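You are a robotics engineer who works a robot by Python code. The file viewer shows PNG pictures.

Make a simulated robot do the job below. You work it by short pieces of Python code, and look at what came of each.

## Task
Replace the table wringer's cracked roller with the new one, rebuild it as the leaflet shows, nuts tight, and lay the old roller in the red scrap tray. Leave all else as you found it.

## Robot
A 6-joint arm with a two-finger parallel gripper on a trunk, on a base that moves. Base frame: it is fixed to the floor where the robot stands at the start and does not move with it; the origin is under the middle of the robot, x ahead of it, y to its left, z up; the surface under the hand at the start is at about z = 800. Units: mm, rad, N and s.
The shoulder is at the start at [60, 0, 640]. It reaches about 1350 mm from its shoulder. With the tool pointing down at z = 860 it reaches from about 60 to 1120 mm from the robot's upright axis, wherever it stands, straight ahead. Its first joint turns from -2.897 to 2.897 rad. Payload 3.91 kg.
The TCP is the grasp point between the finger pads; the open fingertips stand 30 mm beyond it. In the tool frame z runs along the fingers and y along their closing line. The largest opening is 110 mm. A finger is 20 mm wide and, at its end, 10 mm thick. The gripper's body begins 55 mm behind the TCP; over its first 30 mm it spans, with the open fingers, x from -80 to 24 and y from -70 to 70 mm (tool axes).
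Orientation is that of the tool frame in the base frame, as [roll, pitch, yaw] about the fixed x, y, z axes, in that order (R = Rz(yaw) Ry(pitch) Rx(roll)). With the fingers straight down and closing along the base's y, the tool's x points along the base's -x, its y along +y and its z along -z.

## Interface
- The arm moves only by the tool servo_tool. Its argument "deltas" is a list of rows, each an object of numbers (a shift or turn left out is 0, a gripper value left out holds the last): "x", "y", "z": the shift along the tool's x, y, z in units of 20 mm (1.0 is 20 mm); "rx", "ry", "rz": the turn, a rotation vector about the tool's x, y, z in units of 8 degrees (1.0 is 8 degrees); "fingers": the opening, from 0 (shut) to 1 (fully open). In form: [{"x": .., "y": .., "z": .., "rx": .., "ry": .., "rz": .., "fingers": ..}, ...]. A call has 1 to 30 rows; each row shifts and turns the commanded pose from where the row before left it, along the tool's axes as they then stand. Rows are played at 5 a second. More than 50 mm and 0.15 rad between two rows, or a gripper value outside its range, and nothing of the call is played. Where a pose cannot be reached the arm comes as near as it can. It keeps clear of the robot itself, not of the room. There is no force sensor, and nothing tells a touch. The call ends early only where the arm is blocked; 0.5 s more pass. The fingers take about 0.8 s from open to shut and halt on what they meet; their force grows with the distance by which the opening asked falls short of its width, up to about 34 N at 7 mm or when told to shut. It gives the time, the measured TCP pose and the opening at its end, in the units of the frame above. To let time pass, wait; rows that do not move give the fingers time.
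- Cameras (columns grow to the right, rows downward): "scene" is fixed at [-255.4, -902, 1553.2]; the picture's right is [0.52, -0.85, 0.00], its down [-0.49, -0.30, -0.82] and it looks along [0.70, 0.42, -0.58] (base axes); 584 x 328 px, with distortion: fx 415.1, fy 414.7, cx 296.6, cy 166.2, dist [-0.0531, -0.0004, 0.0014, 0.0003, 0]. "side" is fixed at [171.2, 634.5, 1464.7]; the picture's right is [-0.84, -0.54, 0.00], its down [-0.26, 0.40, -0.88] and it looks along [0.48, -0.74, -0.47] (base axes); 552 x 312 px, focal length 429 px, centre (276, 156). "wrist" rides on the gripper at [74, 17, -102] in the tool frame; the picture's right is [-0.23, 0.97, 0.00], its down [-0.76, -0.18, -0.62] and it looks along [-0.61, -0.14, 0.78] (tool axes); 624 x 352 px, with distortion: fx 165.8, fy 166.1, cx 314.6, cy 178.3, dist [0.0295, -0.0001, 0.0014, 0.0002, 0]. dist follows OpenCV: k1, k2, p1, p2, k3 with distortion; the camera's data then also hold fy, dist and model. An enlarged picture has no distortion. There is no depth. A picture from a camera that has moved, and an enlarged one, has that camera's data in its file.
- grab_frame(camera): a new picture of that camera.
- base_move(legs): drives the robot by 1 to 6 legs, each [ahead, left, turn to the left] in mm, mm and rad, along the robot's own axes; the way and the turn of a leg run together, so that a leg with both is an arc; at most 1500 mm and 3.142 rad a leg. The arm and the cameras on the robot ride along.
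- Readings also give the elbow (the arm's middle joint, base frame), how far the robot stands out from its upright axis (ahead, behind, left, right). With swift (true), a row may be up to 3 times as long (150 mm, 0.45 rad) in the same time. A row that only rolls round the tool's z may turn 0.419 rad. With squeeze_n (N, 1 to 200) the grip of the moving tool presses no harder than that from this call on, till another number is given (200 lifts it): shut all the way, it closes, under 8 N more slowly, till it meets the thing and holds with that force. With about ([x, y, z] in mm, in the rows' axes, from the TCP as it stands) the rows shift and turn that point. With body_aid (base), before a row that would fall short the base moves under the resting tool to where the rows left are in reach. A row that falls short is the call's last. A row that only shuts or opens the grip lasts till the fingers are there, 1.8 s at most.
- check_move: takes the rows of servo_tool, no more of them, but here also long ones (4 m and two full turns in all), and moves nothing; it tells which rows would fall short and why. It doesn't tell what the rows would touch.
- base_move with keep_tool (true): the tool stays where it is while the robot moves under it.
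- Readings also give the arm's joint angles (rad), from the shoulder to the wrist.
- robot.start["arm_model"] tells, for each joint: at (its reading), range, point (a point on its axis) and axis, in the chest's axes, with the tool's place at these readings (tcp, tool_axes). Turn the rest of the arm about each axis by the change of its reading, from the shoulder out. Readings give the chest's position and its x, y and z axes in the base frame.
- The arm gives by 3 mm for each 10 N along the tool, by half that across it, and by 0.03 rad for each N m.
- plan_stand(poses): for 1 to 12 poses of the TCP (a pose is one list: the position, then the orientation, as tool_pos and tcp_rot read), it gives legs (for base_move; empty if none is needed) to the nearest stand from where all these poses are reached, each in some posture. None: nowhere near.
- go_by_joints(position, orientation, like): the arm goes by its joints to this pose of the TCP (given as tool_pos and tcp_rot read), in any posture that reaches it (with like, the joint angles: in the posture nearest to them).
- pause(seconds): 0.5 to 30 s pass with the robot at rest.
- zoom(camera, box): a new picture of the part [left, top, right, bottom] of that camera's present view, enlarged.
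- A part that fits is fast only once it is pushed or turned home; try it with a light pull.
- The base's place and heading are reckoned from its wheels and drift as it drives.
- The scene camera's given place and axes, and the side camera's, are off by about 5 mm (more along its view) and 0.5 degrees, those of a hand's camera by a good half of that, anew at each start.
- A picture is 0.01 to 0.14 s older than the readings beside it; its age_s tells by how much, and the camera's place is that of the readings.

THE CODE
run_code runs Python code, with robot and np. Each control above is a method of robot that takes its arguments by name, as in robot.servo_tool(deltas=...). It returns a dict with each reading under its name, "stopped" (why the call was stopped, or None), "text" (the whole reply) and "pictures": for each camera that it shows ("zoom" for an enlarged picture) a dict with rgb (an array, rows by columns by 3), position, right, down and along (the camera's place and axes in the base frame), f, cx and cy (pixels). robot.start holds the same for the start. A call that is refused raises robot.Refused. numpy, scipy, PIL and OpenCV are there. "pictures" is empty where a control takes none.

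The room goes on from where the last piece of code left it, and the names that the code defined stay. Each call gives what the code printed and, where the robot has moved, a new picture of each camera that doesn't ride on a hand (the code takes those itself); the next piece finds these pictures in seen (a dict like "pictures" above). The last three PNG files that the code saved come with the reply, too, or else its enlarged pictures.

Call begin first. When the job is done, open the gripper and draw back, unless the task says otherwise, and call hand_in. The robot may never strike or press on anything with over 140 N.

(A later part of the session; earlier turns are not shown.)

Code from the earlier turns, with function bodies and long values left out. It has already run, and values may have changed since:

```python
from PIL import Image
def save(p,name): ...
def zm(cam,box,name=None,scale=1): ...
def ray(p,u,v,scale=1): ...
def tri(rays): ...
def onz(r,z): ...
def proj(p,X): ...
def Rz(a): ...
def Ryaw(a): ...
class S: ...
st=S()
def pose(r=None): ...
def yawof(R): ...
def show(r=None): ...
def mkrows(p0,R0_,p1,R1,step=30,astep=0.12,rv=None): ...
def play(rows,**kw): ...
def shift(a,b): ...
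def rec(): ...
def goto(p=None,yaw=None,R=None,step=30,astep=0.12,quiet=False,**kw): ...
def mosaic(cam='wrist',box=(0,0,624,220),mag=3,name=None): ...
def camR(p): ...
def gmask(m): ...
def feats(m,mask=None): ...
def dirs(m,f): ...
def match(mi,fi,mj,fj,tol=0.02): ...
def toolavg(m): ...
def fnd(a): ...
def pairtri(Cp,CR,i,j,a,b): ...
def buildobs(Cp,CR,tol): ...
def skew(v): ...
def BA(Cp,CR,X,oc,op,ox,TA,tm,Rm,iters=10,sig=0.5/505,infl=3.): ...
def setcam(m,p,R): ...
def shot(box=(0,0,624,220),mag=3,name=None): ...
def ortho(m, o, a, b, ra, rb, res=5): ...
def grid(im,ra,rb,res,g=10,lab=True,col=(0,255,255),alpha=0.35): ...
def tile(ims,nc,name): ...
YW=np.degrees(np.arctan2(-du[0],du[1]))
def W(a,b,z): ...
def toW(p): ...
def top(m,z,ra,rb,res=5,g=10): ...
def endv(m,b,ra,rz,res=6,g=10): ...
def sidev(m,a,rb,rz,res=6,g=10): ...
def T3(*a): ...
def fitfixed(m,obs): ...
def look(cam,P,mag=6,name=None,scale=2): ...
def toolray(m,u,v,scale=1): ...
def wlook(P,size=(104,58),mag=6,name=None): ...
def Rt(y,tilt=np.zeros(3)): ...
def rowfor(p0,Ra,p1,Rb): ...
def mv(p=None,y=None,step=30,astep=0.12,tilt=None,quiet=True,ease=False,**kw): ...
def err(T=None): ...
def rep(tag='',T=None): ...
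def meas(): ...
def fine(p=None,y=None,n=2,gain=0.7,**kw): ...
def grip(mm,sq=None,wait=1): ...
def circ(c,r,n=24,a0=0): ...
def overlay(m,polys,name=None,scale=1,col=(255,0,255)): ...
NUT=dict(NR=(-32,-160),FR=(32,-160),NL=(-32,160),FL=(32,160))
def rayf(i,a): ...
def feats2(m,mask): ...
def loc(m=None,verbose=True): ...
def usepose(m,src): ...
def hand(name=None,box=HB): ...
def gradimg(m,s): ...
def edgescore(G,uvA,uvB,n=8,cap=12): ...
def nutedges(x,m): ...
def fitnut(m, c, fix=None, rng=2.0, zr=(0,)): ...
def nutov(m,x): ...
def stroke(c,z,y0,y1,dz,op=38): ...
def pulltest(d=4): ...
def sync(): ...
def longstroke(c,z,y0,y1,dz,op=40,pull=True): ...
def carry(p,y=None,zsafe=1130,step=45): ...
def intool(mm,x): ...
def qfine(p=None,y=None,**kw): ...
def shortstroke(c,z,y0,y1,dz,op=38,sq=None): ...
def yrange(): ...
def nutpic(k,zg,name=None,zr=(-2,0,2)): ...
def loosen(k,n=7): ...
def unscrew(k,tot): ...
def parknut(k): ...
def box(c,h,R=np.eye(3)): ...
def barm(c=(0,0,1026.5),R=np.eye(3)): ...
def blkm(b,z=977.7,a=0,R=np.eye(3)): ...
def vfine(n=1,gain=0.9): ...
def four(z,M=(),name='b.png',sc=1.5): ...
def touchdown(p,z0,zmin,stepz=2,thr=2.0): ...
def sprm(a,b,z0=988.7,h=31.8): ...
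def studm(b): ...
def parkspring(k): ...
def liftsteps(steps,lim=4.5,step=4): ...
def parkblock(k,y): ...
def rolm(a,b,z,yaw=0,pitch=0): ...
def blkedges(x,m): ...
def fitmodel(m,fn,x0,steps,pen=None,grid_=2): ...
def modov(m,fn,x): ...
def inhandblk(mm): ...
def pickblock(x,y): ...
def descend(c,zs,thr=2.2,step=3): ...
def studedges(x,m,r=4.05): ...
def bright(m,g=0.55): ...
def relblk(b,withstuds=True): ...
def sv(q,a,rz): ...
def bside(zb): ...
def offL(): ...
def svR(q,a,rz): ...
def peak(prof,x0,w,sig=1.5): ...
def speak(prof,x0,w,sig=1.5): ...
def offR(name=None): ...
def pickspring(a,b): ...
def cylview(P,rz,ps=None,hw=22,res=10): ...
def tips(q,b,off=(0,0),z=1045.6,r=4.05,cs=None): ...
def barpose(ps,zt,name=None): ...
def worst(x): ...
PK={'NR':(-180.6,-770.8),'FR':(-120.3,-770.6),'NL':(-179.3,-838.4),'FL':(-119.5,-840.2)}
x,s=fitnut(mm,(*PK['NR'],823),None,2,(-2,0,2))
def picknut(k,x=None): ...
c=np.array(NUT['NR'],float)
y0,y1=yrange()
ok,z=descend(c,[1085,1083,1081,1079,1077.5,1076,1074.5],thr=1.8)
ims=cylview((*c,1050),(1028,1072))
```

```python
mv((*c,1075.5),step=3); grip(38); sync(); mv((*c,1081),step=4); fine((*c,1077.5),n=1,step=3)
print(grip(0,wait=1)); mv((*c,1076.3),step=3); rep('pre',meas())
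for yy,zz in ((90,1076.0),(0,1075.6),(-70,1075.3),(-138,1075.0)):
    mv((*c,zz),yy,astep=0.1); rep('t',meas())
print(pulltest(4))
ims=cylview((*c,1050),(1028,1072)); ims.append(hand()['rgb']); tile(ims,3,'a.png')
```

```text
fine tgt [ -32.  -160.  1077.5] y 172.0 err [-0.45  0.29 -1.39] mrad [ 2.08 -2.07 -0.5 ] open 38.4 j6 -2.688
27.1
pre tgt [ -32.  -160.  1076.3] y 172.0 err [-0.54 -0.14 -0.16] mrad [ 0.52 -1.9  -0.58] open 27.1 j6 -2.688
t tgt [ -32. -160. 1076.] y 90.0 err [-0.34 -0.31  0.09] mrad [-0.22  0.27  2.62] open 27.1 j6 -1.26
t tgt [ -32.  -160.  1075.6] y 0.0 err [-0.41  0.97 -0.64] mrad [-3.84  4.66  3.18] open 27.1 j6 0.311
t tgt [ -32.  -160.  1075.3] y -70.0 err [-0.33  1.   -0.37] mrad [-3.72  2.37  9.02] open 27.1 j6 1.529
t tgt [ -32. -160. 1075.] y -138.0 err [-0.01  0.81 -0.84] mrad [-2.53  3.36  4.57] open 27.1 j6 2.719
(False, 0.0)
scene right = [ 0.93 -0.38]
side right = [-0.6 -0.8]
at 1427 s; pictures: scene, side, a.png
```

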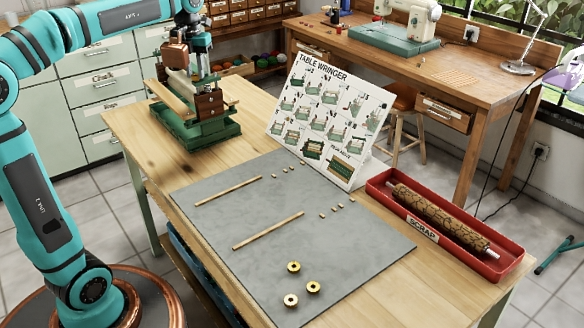

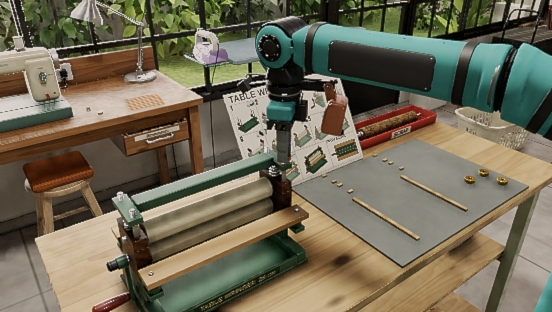

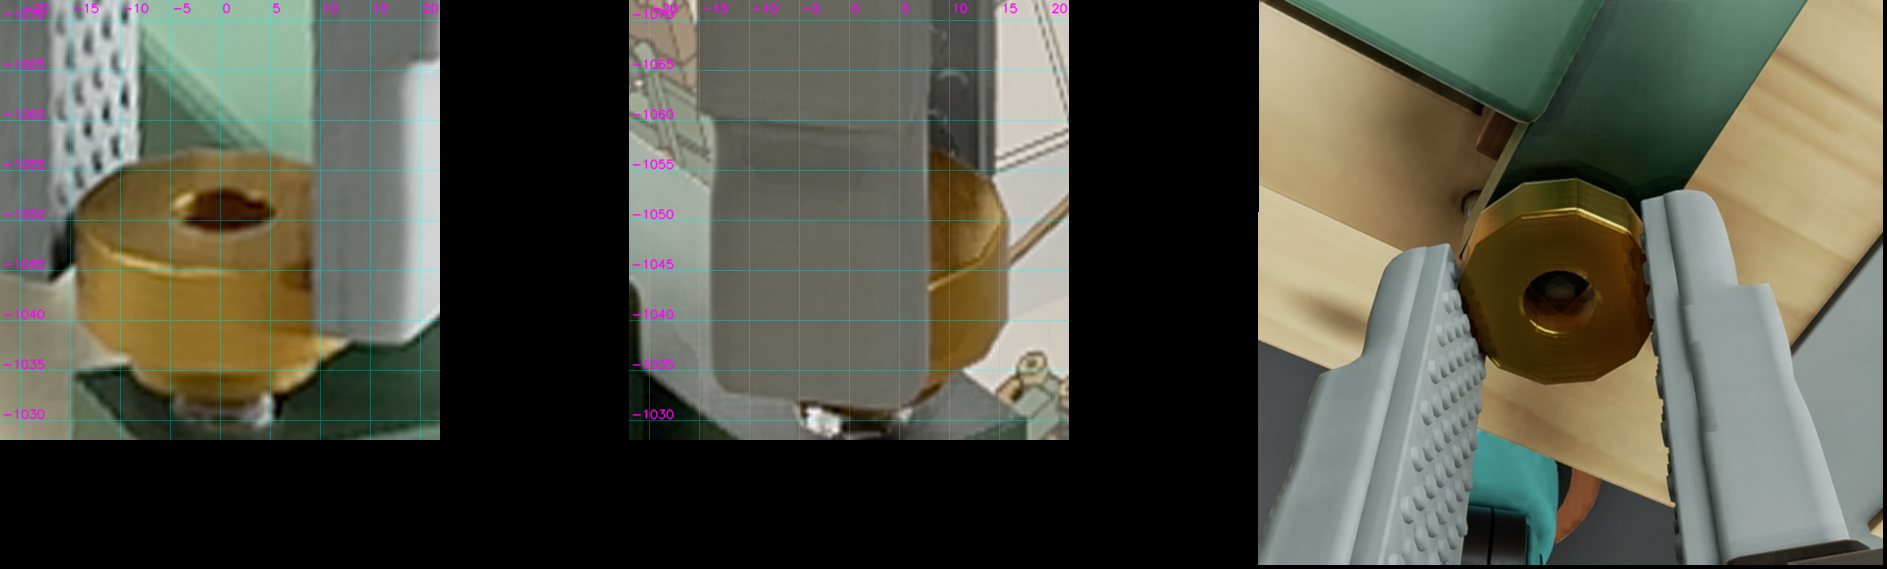

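```python
TOT={'NR':310}
def rundown(k,n=2):
    c=np.array(NUT[k],float); y0,y1=yrange()
    for i in range(n):
        mv((*c,1080),y1,astep=0.15); qfine((*c,1078.5)); qfine((*c,1076.6),step=3); e=err(meas())[0]@Rz(YW)
        o0=grip(0,wait=1)
        mv((*c,1075.4),y0,astep=0.12); TOT[k]+=y1-y0; rep('tot %d (o0 %.1f, e0 %s)'%(TOT[k],o0,e),meas())
        grip(40); sync()
    mv((*c,1082),step=5); mv(None,45,astep=0.15); fine(n=1)
    return nutpic(k,1053.5-TOT[k]/240)
grip(40); sync()
im=rundown('NR'); ims=cylview((*c,1050),(1028,1072)); tile(ims+[im],3,'a.png')
```

```text
tot 620 (o0 26.8, e0 [-0.42  0.99 -0.98]) tgt [ -32.  -160.  1075.4] y -139.0 err [ 0.16 -0.8  -0.39] mrad [-0.94 -1.75 -0.94] open 26.9 j6 2.742
tot 930 (o0 27.2, e0 [-0.09  0.38  0.46]) tgt [ -32.  -160.  1075.4] y -139.0 err [ 0.17  0.17 -0.28] mrad [-0.1   0.68  1.45] open 27.2 j6 2.738
fine tgt [ -32. -160. 1082.] y 45.0 err [ 0.05 -1.06  0.07] mrad [-1.63  0.08  2.71] open 39.8 j6 -0.475
nut NR [ -32.55 -161.06 1050.21   20.64] 0.79
scene right = [ 0.93 -0.38]
side right = [-0.6 -0.8]
at 1479 s; pictures: scene, side, a.png
```

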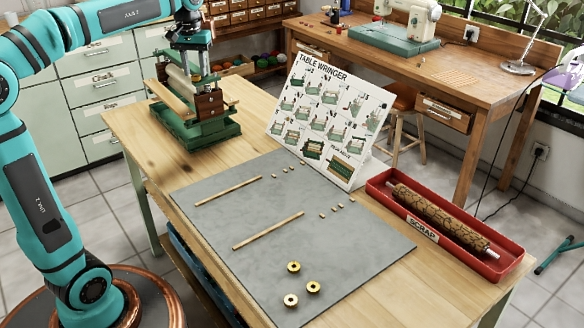

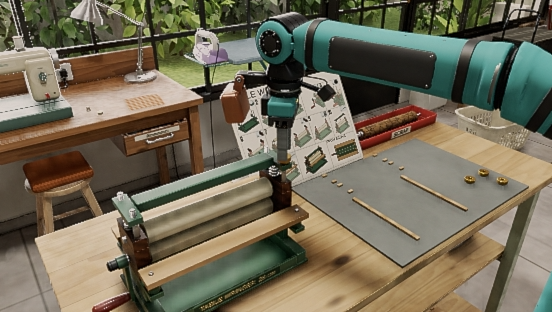

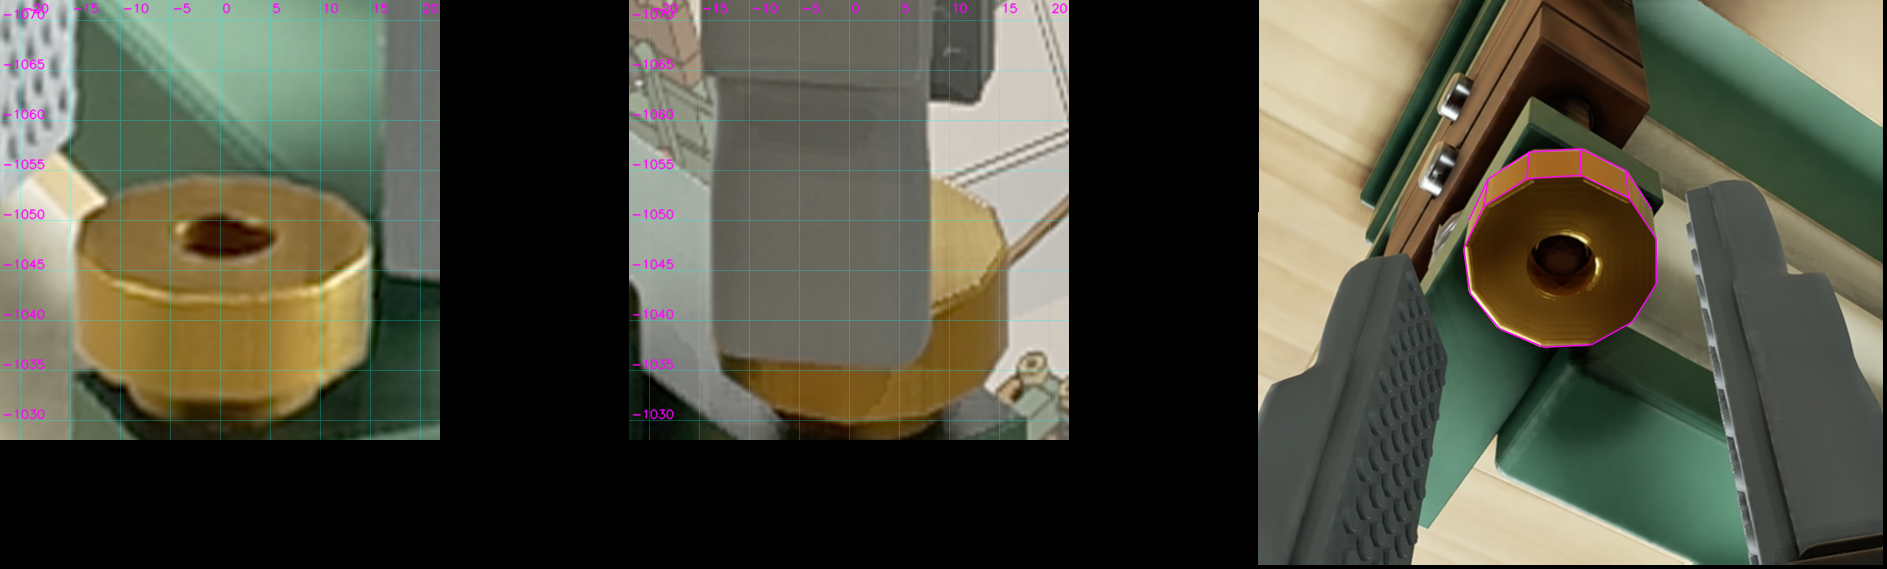

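```python
def overstud(k):
    c=np.array(NUT[k],float)
    carry((*c,1110),60); y0,y1=yrange(); print(y0,y1)
    mv(None,y1,astep=0.14); fine((*c,1089),n=2,step=8)
    ims=cylview((*c,1050),(1028,1072)); ims.append(hand()['rgb']); tile(ims,3,'a.png'); return c
picknut('FL'); c=overstud('FL')
```

```text
fine tgt [-119.5 -840.2  862. ] y 0.0 err [ 0.53 -0.15  1.17] mrad [-3.78  1.82 -0.03] open 41.8 j6 -0.897
on mat [-119.25 -840.97  822.2     9.  ] 0.6892179188069086
fine tgt [-119.25 -840.97  846.  ] y 84.0 err [-0.61  0.87 -0.69] mrad [-0.85  0.95 -2.99] open 41.8 j6 -2.361
grip1 27.9
turned tgt [-119.25 -840.97  846.  ] y -6.0 err [ 0.15 -1.34  0.44] mrad [2.31 2.19 1.62] open 40.0 j6 -0.798
grip2 27.7 27.0
in tool [-1.01 -0.43 25.05] 0.6383103132448879 an 1.408408223187838 y -5.996738627312515 27.0
-116 194
fine tgt [  32.  160. 1089.] y 194.0 err [-1.1  -0.78  0.04] mrad [1.49 3.74 5.77] open 27.0 j6 -2.683
scene right = [ 0.94 -0.34]
side right = [-0.21 -0.98]
at 1524 s; pictures: scene, side, b.png, a.png
```

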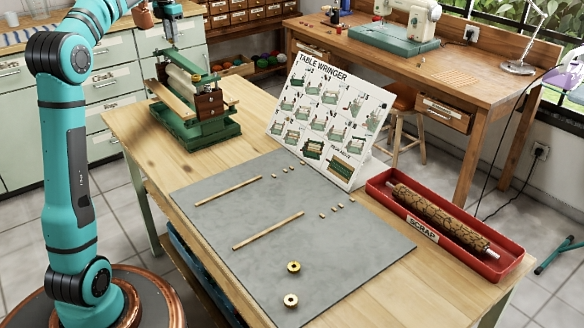

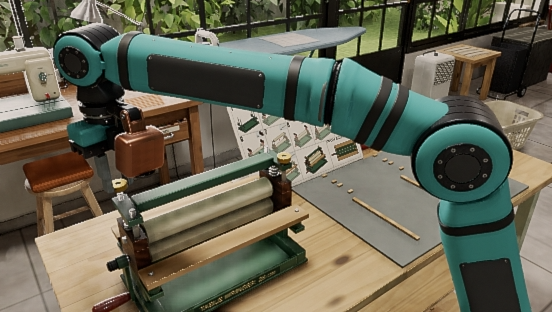

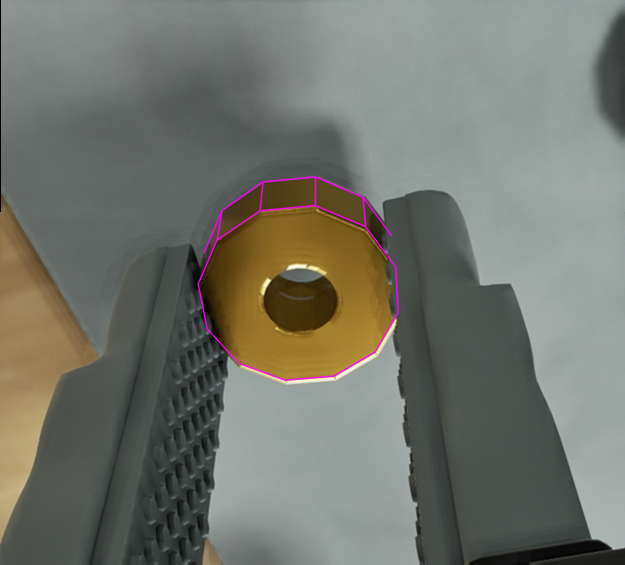

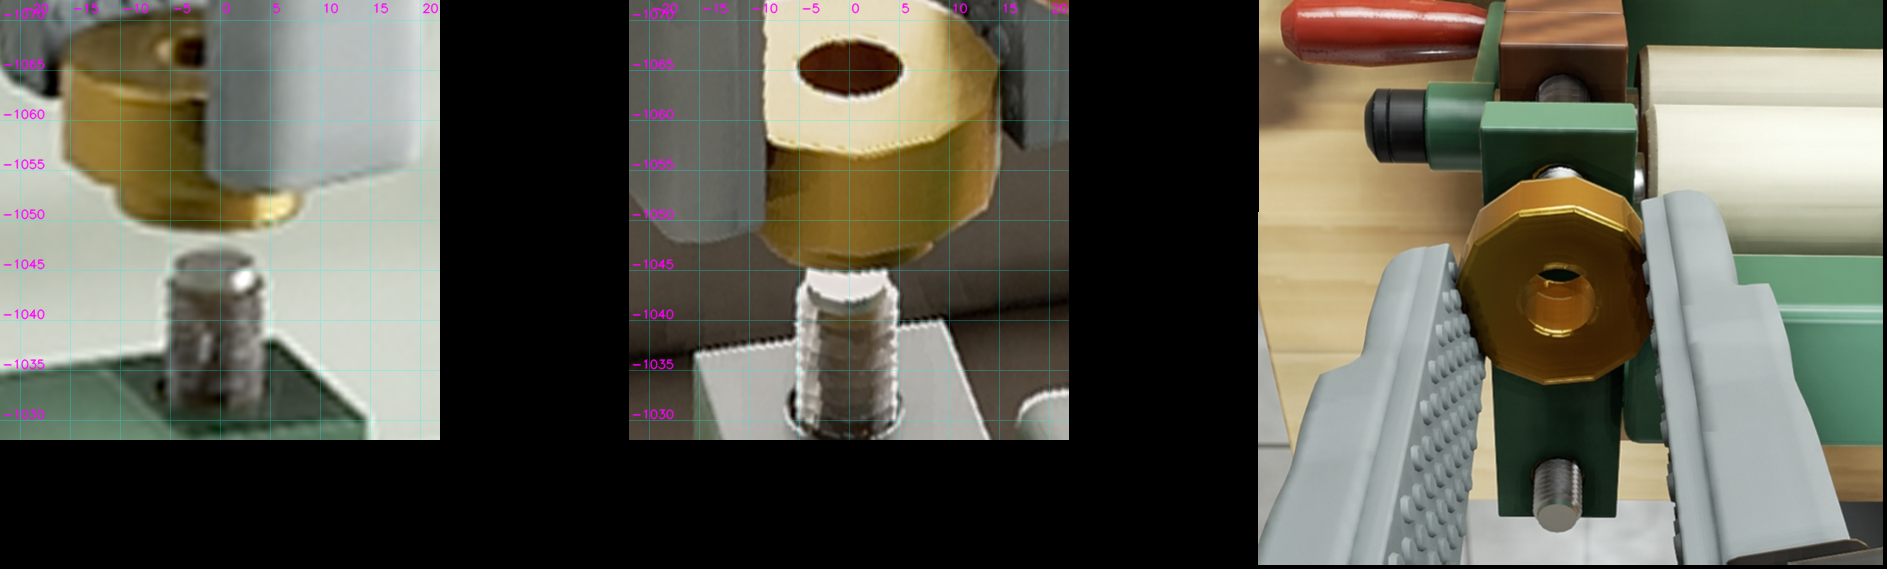

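```python
def lower(c,off):
    st.bp=st.bp+Rz(YW)@np.array([off[0],off[1],0])
    ok,z=descend(c,[1086,1083,1081,1079,1077.5,1076,1074.5],thr=1.8); print(ok,z)
    ims=cylview((*c,1050),(1028,1072)); ims.append(hand()['rgb']); tile(ims,3,'a.png')
lower(c,(-0.6,-0.1))
```

```text
z 1086.0 lag 0.1 xy [0.09 0.27] rot [1.68 5.93 5.95] open 27.0
  z 1083.0 lag 0.8 xy [-1.92  0.02] rot [2.18 5.44 6.09] open 27.0
  z 1081.0 lag 0.4 xy [-0.72  0.78] rot [1.42 3.06 6.4 ] open 27.0
  z 1079.0 lag -0.4 xy [-0.73 -0.75] rot [1.55 3.63 5.87] open 27.0
  z 1077.5 lag 1.1 xy [-0.77 -0.76] rot [1.71 3.4  5.88] open 27.0
  z 1076.0 lag -0.7 xy [-0.03 -0.71] rot [1.9  2.19 6.24] open 27.0
  z 1074.5 lag 0.8 xy [-0.03 -0.72] rot [0.8  1.94 6.26] open 27.0
True 1075.323060226514
scene right = [ 0.94 -0.34]
side right = [-0.21 -0.98]
at 1527 s; pictures: scene, side, a.png
```

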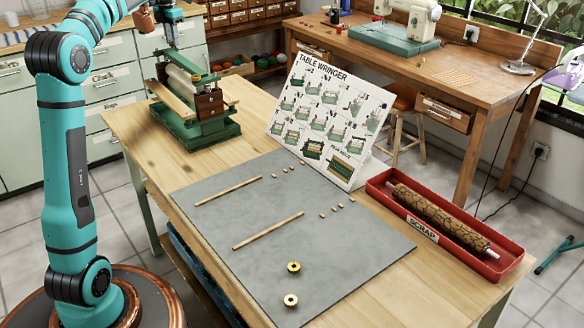

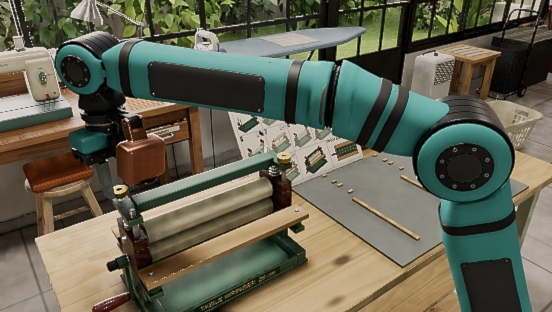

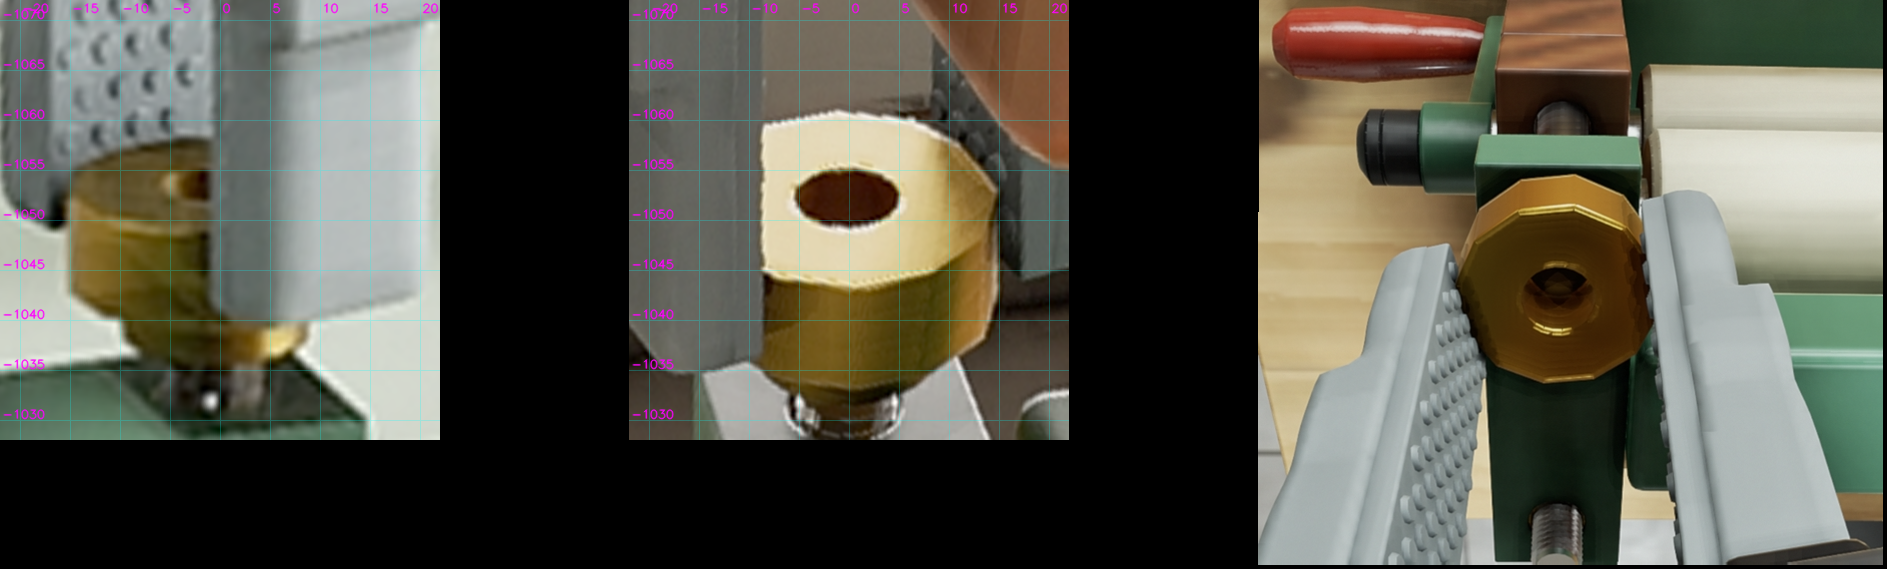

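```python
def start(k):
    c=np.array(NUT[k],float); y0,y1=yrange(); y1=st.ty
    mv((*c,1075.5),step=3); grip(38); sync(); mv((*c,1081),step=4); fine((*c,1077.8),n=1,step=3)
    print(grip(0,wait=1)); mv((*c,1076.5),step=3); rep('pre',meas())
    for s in (.25,.5,.75,1):
        mv((*c,1076.5-1.3*s),y1+(y0-y1)*s,astep=0.1); rep('t',meas())
    free,d=pulltest(4); print('pull',free,d)
    if free: return False
    TOT[k]=y1-y0; grip(40); sync()
    im=rundown(k); ims=cylview((*c,1050),(1028,1072)); tile(ims+[im],3,'a.png'); return True
print(start('FL'))
```

```text
fine tgt [  32.   160.  1077.8] y 194.0 err [ 0.28  0.41 -0.57] mrad [ 3.73 -0.41 -0.61] open 37.9 j6 -2.676
26.9
pre tgt [  32.   160.  1076.5] y 194.0 err [0.39 0.02 0.59] mrad [ 4.33 -2.87 -2.56] open 26.9 j6 -2.676
t tgt [  32.    160.   1076.17] y 116.2 err [ 0.16 -0.39  0.82] mrad [ 0.44 -2.51  2.47] open 26.9 j6 -1.323
t tgt [  32.    160.   1075.85] y 38.5 err [ 0.42 -0.17  1.16] mrad [-0.02 -1.67  2.07] open 26.9 j6 0.035
t tgt [  32.    160.   1075.53] y -39.2 err [ 0.27 -0.1   1.21] mrad [-2.23 -0.73  0.45] open 26.9 j6 1.393
t tgt [  32.   160.  1075.2] y -117.0 err [-0.45 -1.    0.91] mrad [-0.23  0.18  0.11] open 26.9 j6 2.749
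pull False 0.0
tot 621 (o0 27.0, e0 [-0.62  0.44 -0.91]) tgt [  32.   160.  1075.4] y -116.0 err [-0.22 -1.1  -0.86] mrad [-0.34 -4.87 -4.35] open 27.0 j6 2.738
tot 931 (o0 26.7, e0 [-0.1  -1.16  0.78]) tgt [  32.   160.  1075.4] y -116.0 err [ 0.48 -0.1   0.76] mrad [-3.78 -2.28 -1.14] open 26.7 j6 2.735
fine tgt [  32.  160. 1082.] y 45.0 err [-0.44  0.15 -0.46] mrad [-2.24  2.09  0.7 ] open 40.0 j6 -0.077
nut FL [  32.14  160.2  1047.91    9.35] 0.83
scene right = [ 0.94 -0.34]
side right = [-0.21 -0.98]
True
at 1598 s; pictures: scene, side, a.png
```

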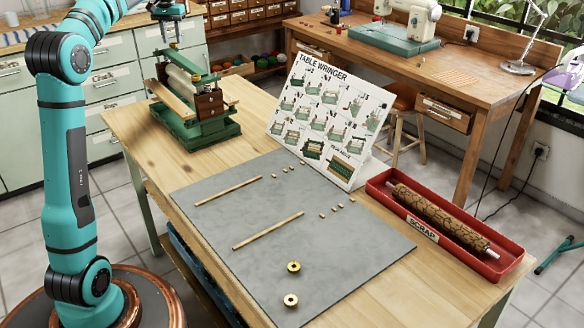

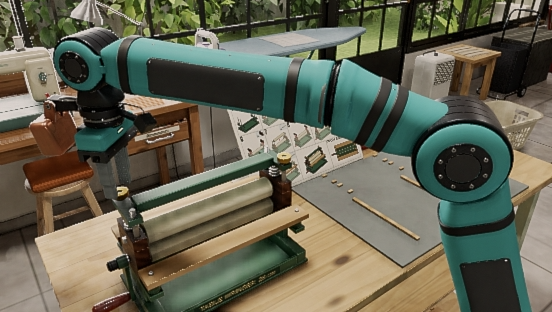

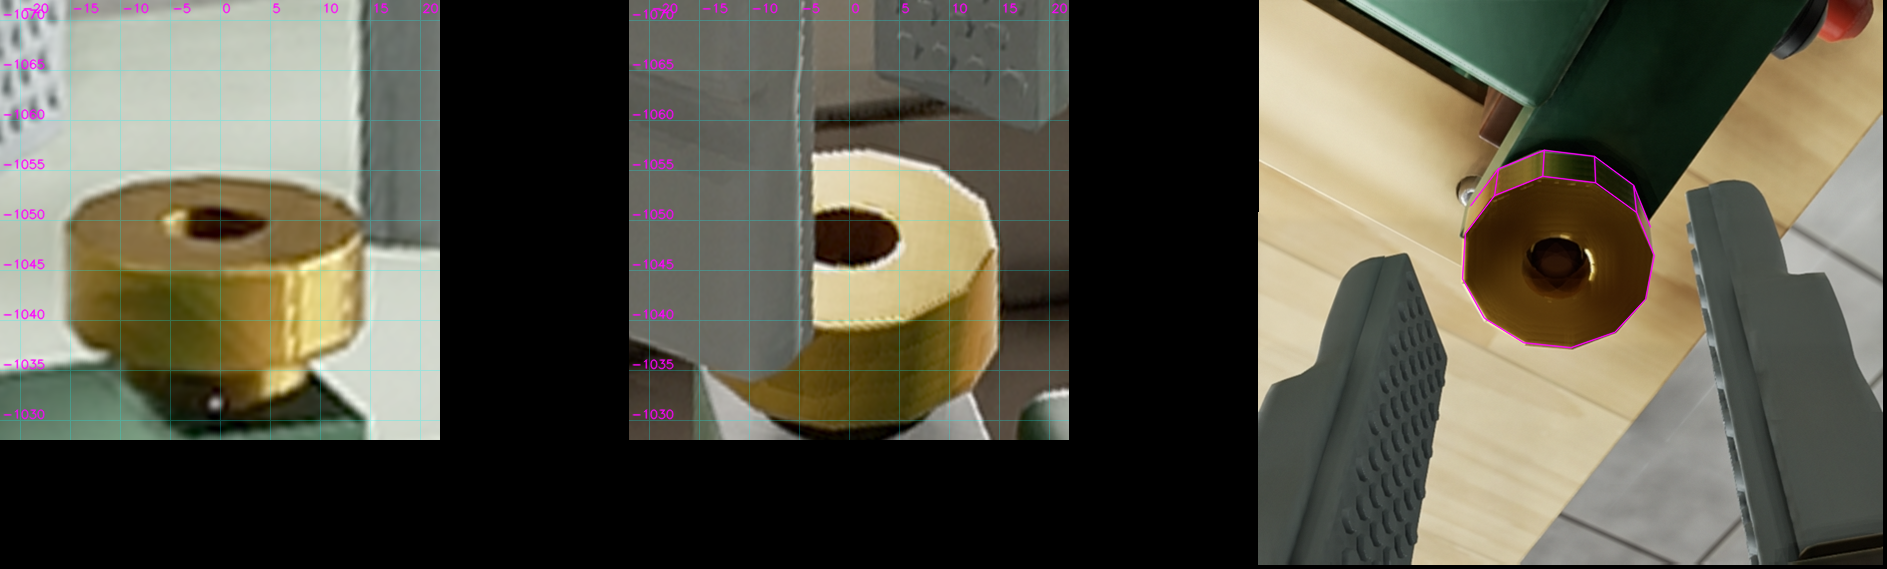

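```python
picknut('FR'); c=overstud('FR')
```

```text
fine tgt [-120.3 -770.6  862. ] y 0.0 err [ 1.03 -0.78  0.32] mrad [-3.9   3.21  5.31] open 42.1 j6 -0.831
on mat [-119.84 -769.84  824.31   12.09] 0.6782996136792473
fine tgt [-119.84 -769.84  846.  ] y 87.1 err [ 1.72  0.59 -0.29] mrad [-0.49  1.75  4.08] open 42.1 j6 -2.349
grip1 29.5
turned tgt [-119.84 -769.84  846.  ] y -2.9 err [0.75 0.48 0.66] mrad [-3.39 -6.24 -4.19] open 40.5 j6 -0.773
grip2 29.5 28.9
in tool [-1.1  -0.49 26.02] 0.6645606377767557 an 12.732416615232989 y -2.9085775620543295 28.9
-140 170
fine tgt [  32. -160. 1089.] y 170.0 err [-0.98  1.13 -0.63] mrad [ 2.71 -2.1  -1.99] open 28.9 j6 -2.684
scene right = [ 0.91 -0.42]
side right = [-0.56 -0.83]
at 1643 s; pictures: scene, side, b.png, a.png
```

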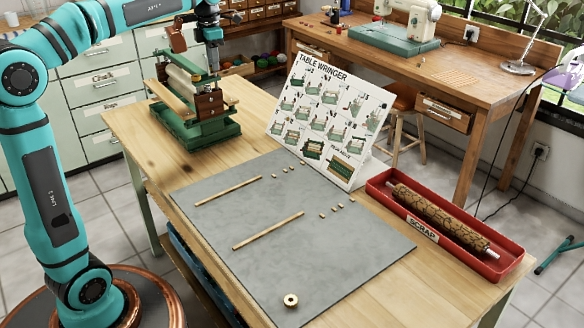

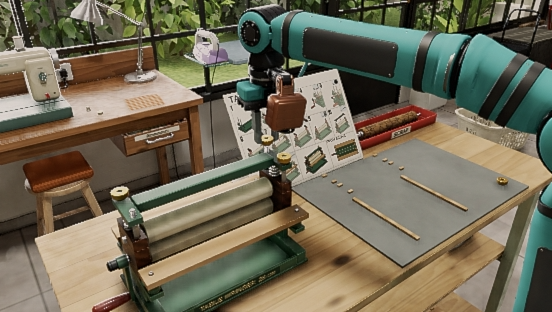

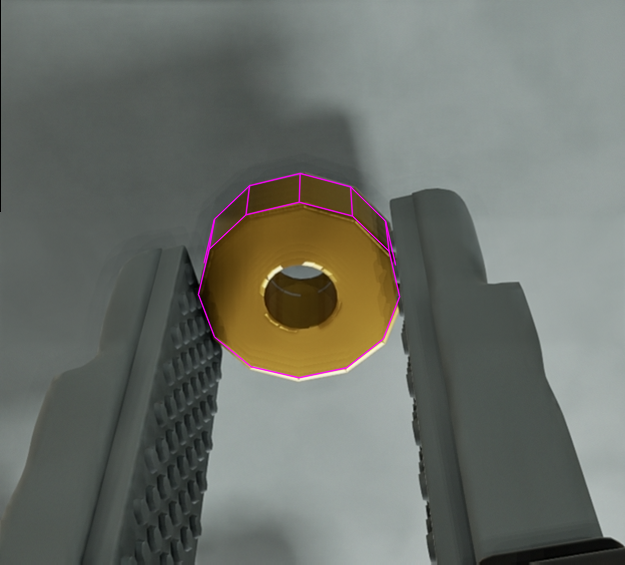

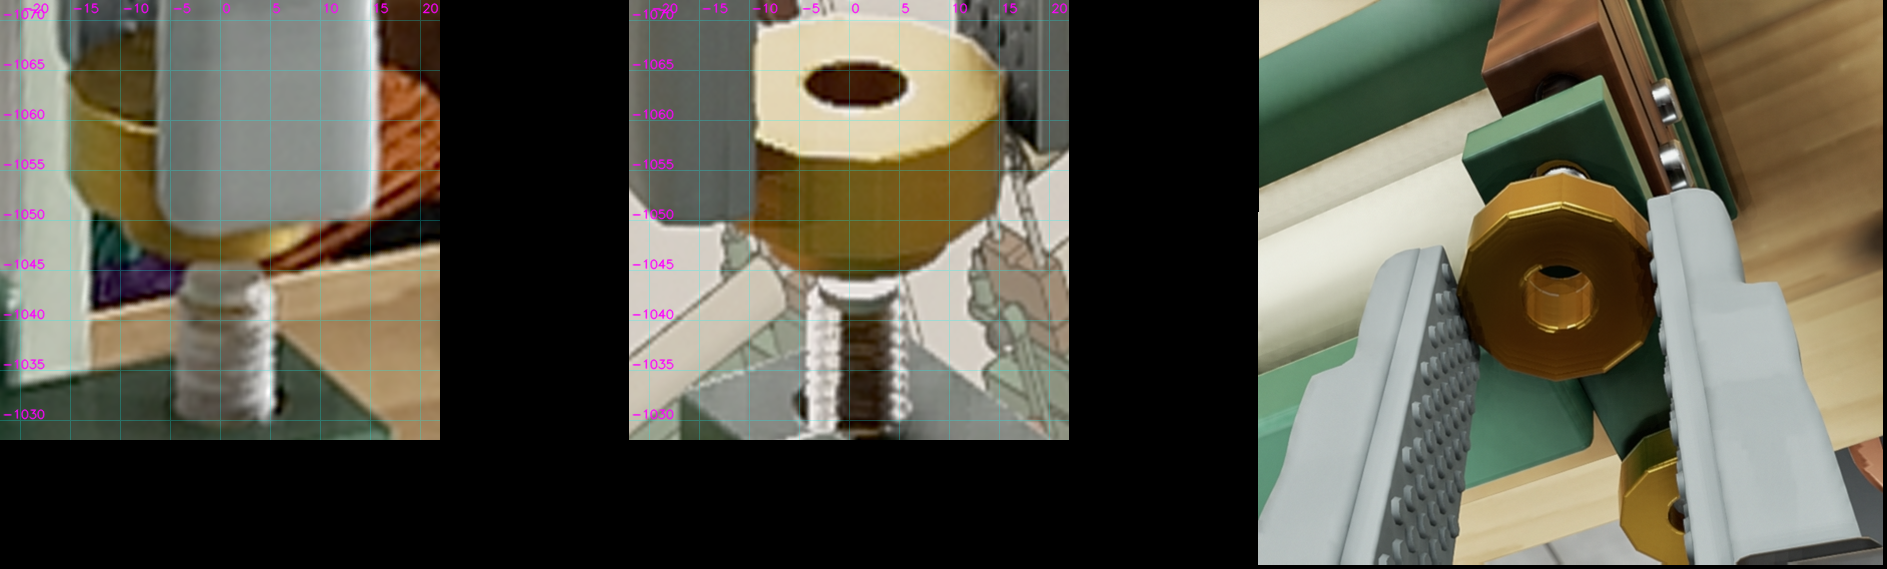

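```python
lower(c,(-0.5,0.35))
```

```text
z 1086.0 lag 0.8 xy [-0.3  -0.57] rot [ 2.65 -1.84 -2.7 ] open 28.9
  z 1083.0 lag 0.2 xy [-0.29 -0.28] rot [ 2.4  -1.68 -1.9 ] open 28.9
  z 1081.0 lag 0.6 xy [ 0.81 -0.42] rot [ 2.69  0.25 -2.56] open 28.9
  z 1079.0 lag 0.5 xy [ 1.06 -0.78] rot [ 2.99 -1.73 -2.5 ] open 28.9
  z 1077.5 lag 1.2 xy [0.05 0.59] rot [ 3.76 -1.62 -2.5 ] open 28.9
  z 1076.0 lag 2.0 xy [-0.13 -0.1 ] rot [ 3.7  -2.34 -2.34] open 29.0
False 1077.3253241977632
scene right = [ 0.91 -0.42]
side right = [-0.56 -0.83]
at 1646 s; pictures: scene, side, a.png
```

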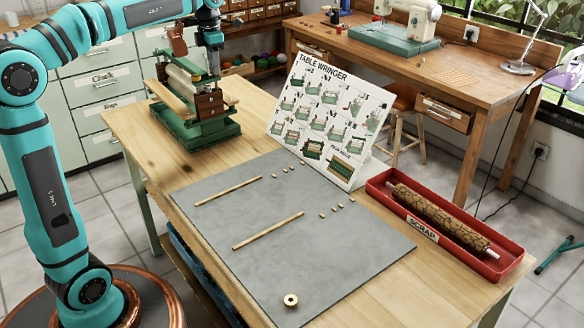

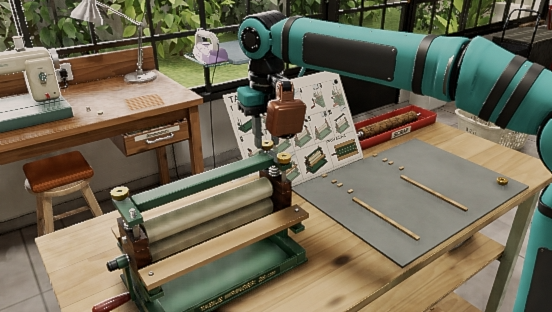

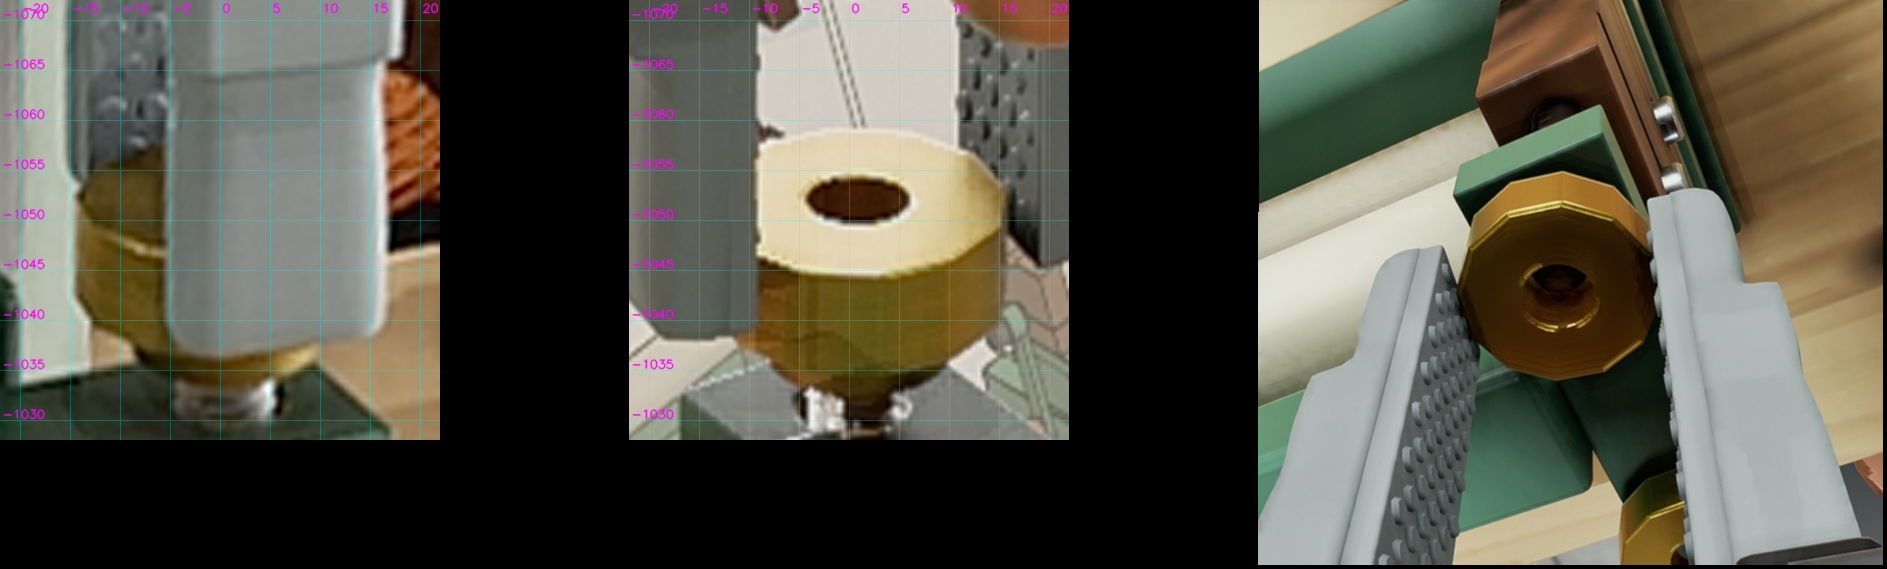

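```python
print(start('FR'))
```

```text
fine tgt [  32.  -160.  1077.8] y 170.0 err [-0.46 -0.12  0.57] mrad [-1.8  -7.21  4.88] open 38.0 j6 -2.69
29.1
pre tgt [  32.  -160.  1076.5] y 170.0 err [-0.19 -0.23  1.82] mrad [-1.78 -7.48  4.99] open 29.1 j6 -2.69
t tgt [  32.   -160.   1076.17] y 92.2 err [0.19 0.78 1.35] mrad [-4.01 -2.98  9.1 ] open 29.1 j6 -1.335
t tgt [  32.   -160.   1075.85] y 14.5 err [-0.24 -0.18  1.56] mrad [-1.61 -8.08  6.94] open 29.1 j6 0.021
t tgt [  32.   -160.   1075.53] y -63.2 err [ 0.67 -0.43  1.31] mrad [-5.16 -4.72  9.72] open 29.1 j6 1.377
t tgt [  32.  -160.  1075.2] y -141.0 err [-0.96 -0.01  1.86] mrad [-7.87 -2.07  7.88] open 29.1 j6 2.735
pull False 0.0
tot 621 (o0 28.8, e0 [-0.5  -0.87  0.54]) tgt [  32.  -160.  1075.4] y -141.0 err [0.12 0.12 0.48] mrad [-4.5   1.71 -2.48] open 28.8 j6 2.745
tot 931 (o0 28.4, e0 [-1.48  0.   -0.5 ]) tgt [  32.  -160.  1075.4] y -141.0 err [ 0.9   0.28 -0.11] mrad [-2.72  7.28  2.19] open 27.1 j6 2.738
fine tgt [  32. -160. 1082.] y 45.0 err [0.34 1.99 0.01] mrad [-5.11  1.16 -4.95] open 40.0 j6 -0.496
nut FR [  32.47 -159.5  1047.87   13.61] 0.78
scene right = [ 0.91 -0.42]
side right = [-0.56 -0.83]
True
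at 1718 s; pictures: scene, side, a.png
```

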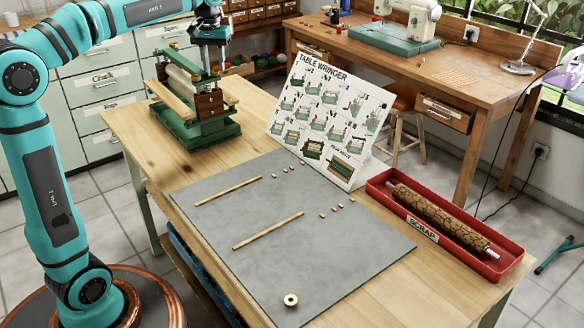

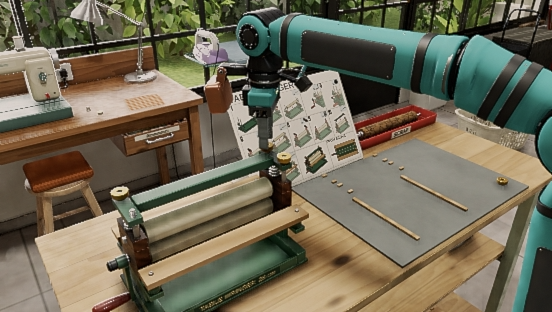

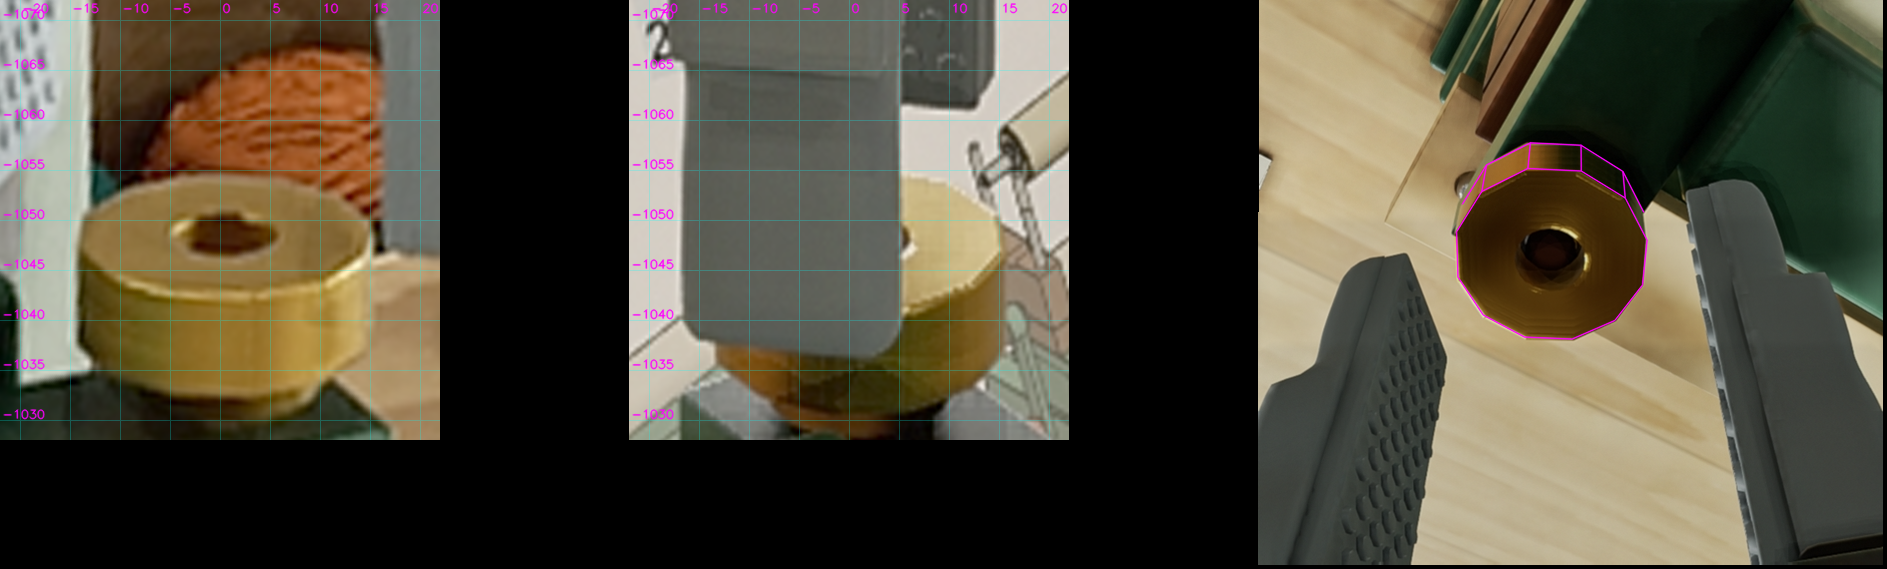

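```python
picknut('NL'); c=overstud('NL')
```

```text
fine tgt [-179.3 -838.4  862. ] y 0.0 err [ 0.63 -1.02  0.89] mrad [ 1.98 -0.08  1.93] open 42.1 j6 -0.976
on mat [-178.6  -838.54  824.44   24.2 ] 0.6866682420655358
fine tgt [-178.6  -838.54  846.  ] y 99.2 err [-0.59 -0.73  0.66] mrad [1.68 1.29 2.87] open 42.1 j6 -2.707
grip1 28.7
turned tgt [-178.6  -838.54  846.  ] y 9.2 err [-0.95  0.25 -0.34] mrad [-0.69  1.25 -2.79] open 39.3 j6 -1.129
grip2 28.8 28.0
in tool [-1.19 -0.52 24.67] 0.656378086027645 an 25.943145099836634 y 9.201975313702086 28.0
-112 198
fine tgt [ -32.  160. 1089.] y 198.0 err [-0.58  0.45 -1.38] mrad [-0.27  3.16 -1.16] open 28.2 j6 -2.688
scene right = [ 0.95 -0.3 ]
side right = [-0.23 -0.97]
at 1764 s; pictures: scene, side, b.png, a.png
```

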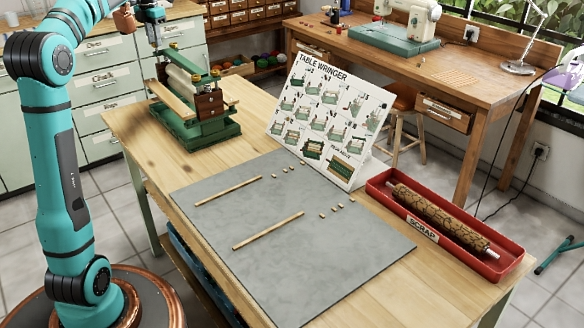

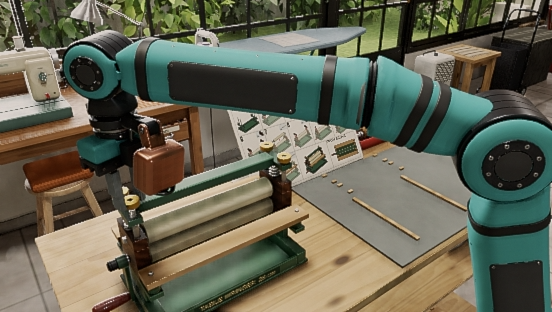

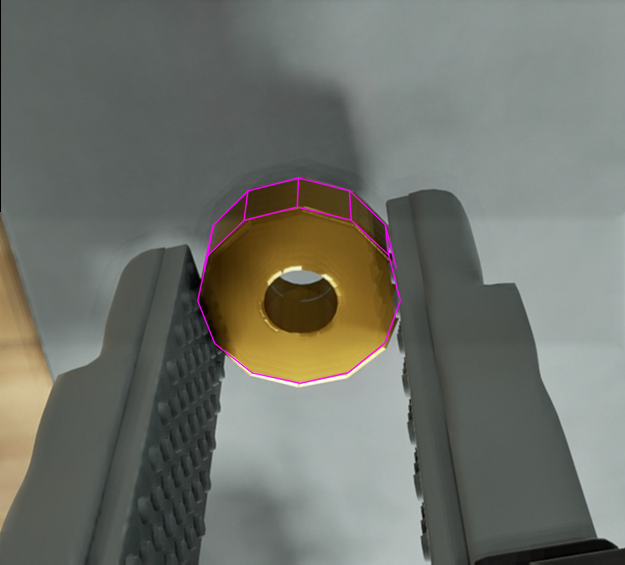

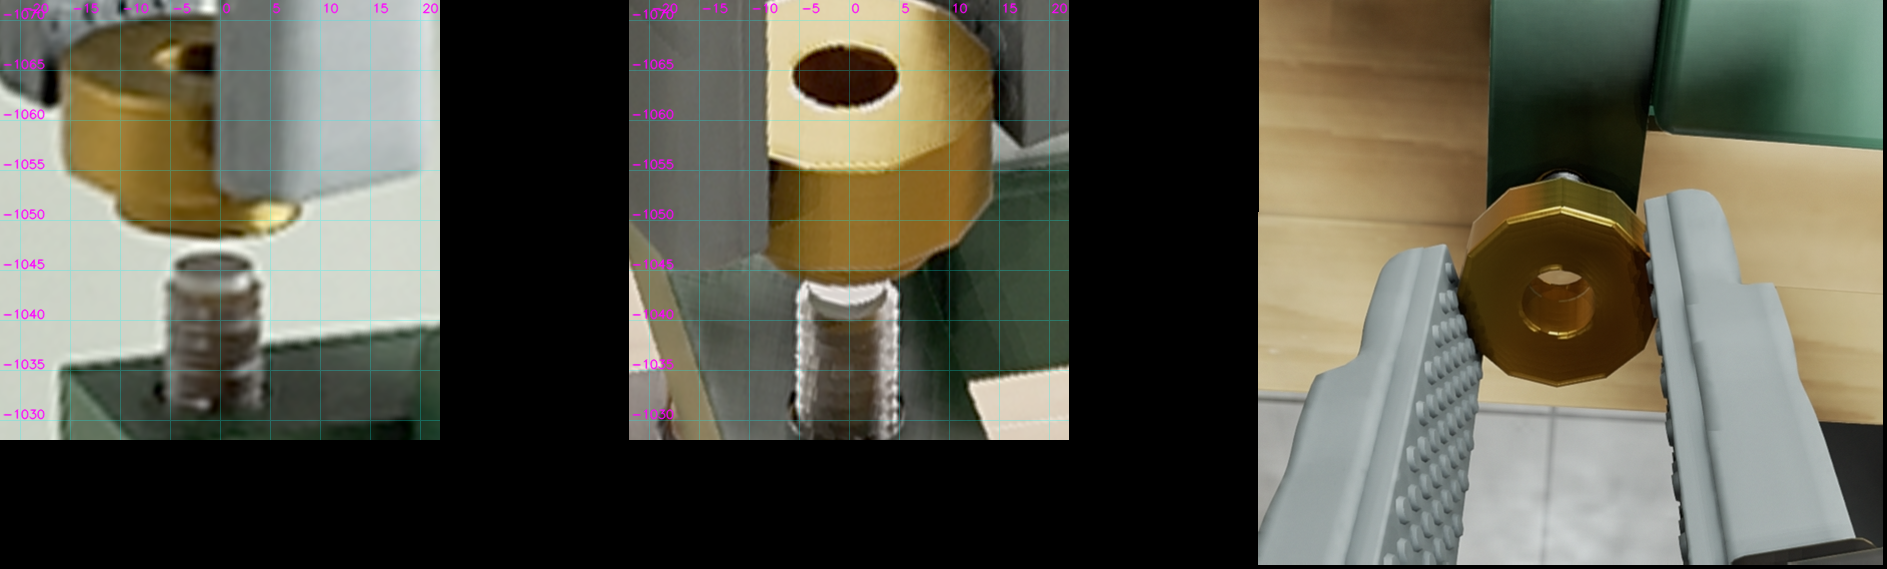

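```python
lower(c,(-0.35,0.2))
```

```text
z 1086.0 lag 0.4 xy [-0.2  -1.12] rot [-0.24  3.24  0.09] open 28.2
  z 1083.0 lag 0.6 xy [ 1.03 -0.71] rot [-1.1   4.15  0.15] open 28.2
  z 1081.0 lag 1.1 xy [1.69 0.34] rot [-1.75  4.04 -0.34] open 28.2
  z 1079.0 lag 1.7 xy [ 0.84 -0.35] rot [-0.47  4.04  0.63] open 28.2
  z 1077.5 lag 1.5 xy [ 1.3  -0.32] rot [-0.81  4.31  0.21] open 28.2
  z 1076.0 lag 1.0 xy [-0.31  0.17] rot [-0.87  2.57 -4.78] open 27.9
  z 1074.5 lag 2.5 xy [-0.28  0.11] rot [-1.54  3.02 -3.76] open 27.6
False 1075.668714495342
scene right = [ 0.95 -0.3 ]
side right = [-0.23 -0.97]
at 1768 s; pictures: scene, side, a.png
```

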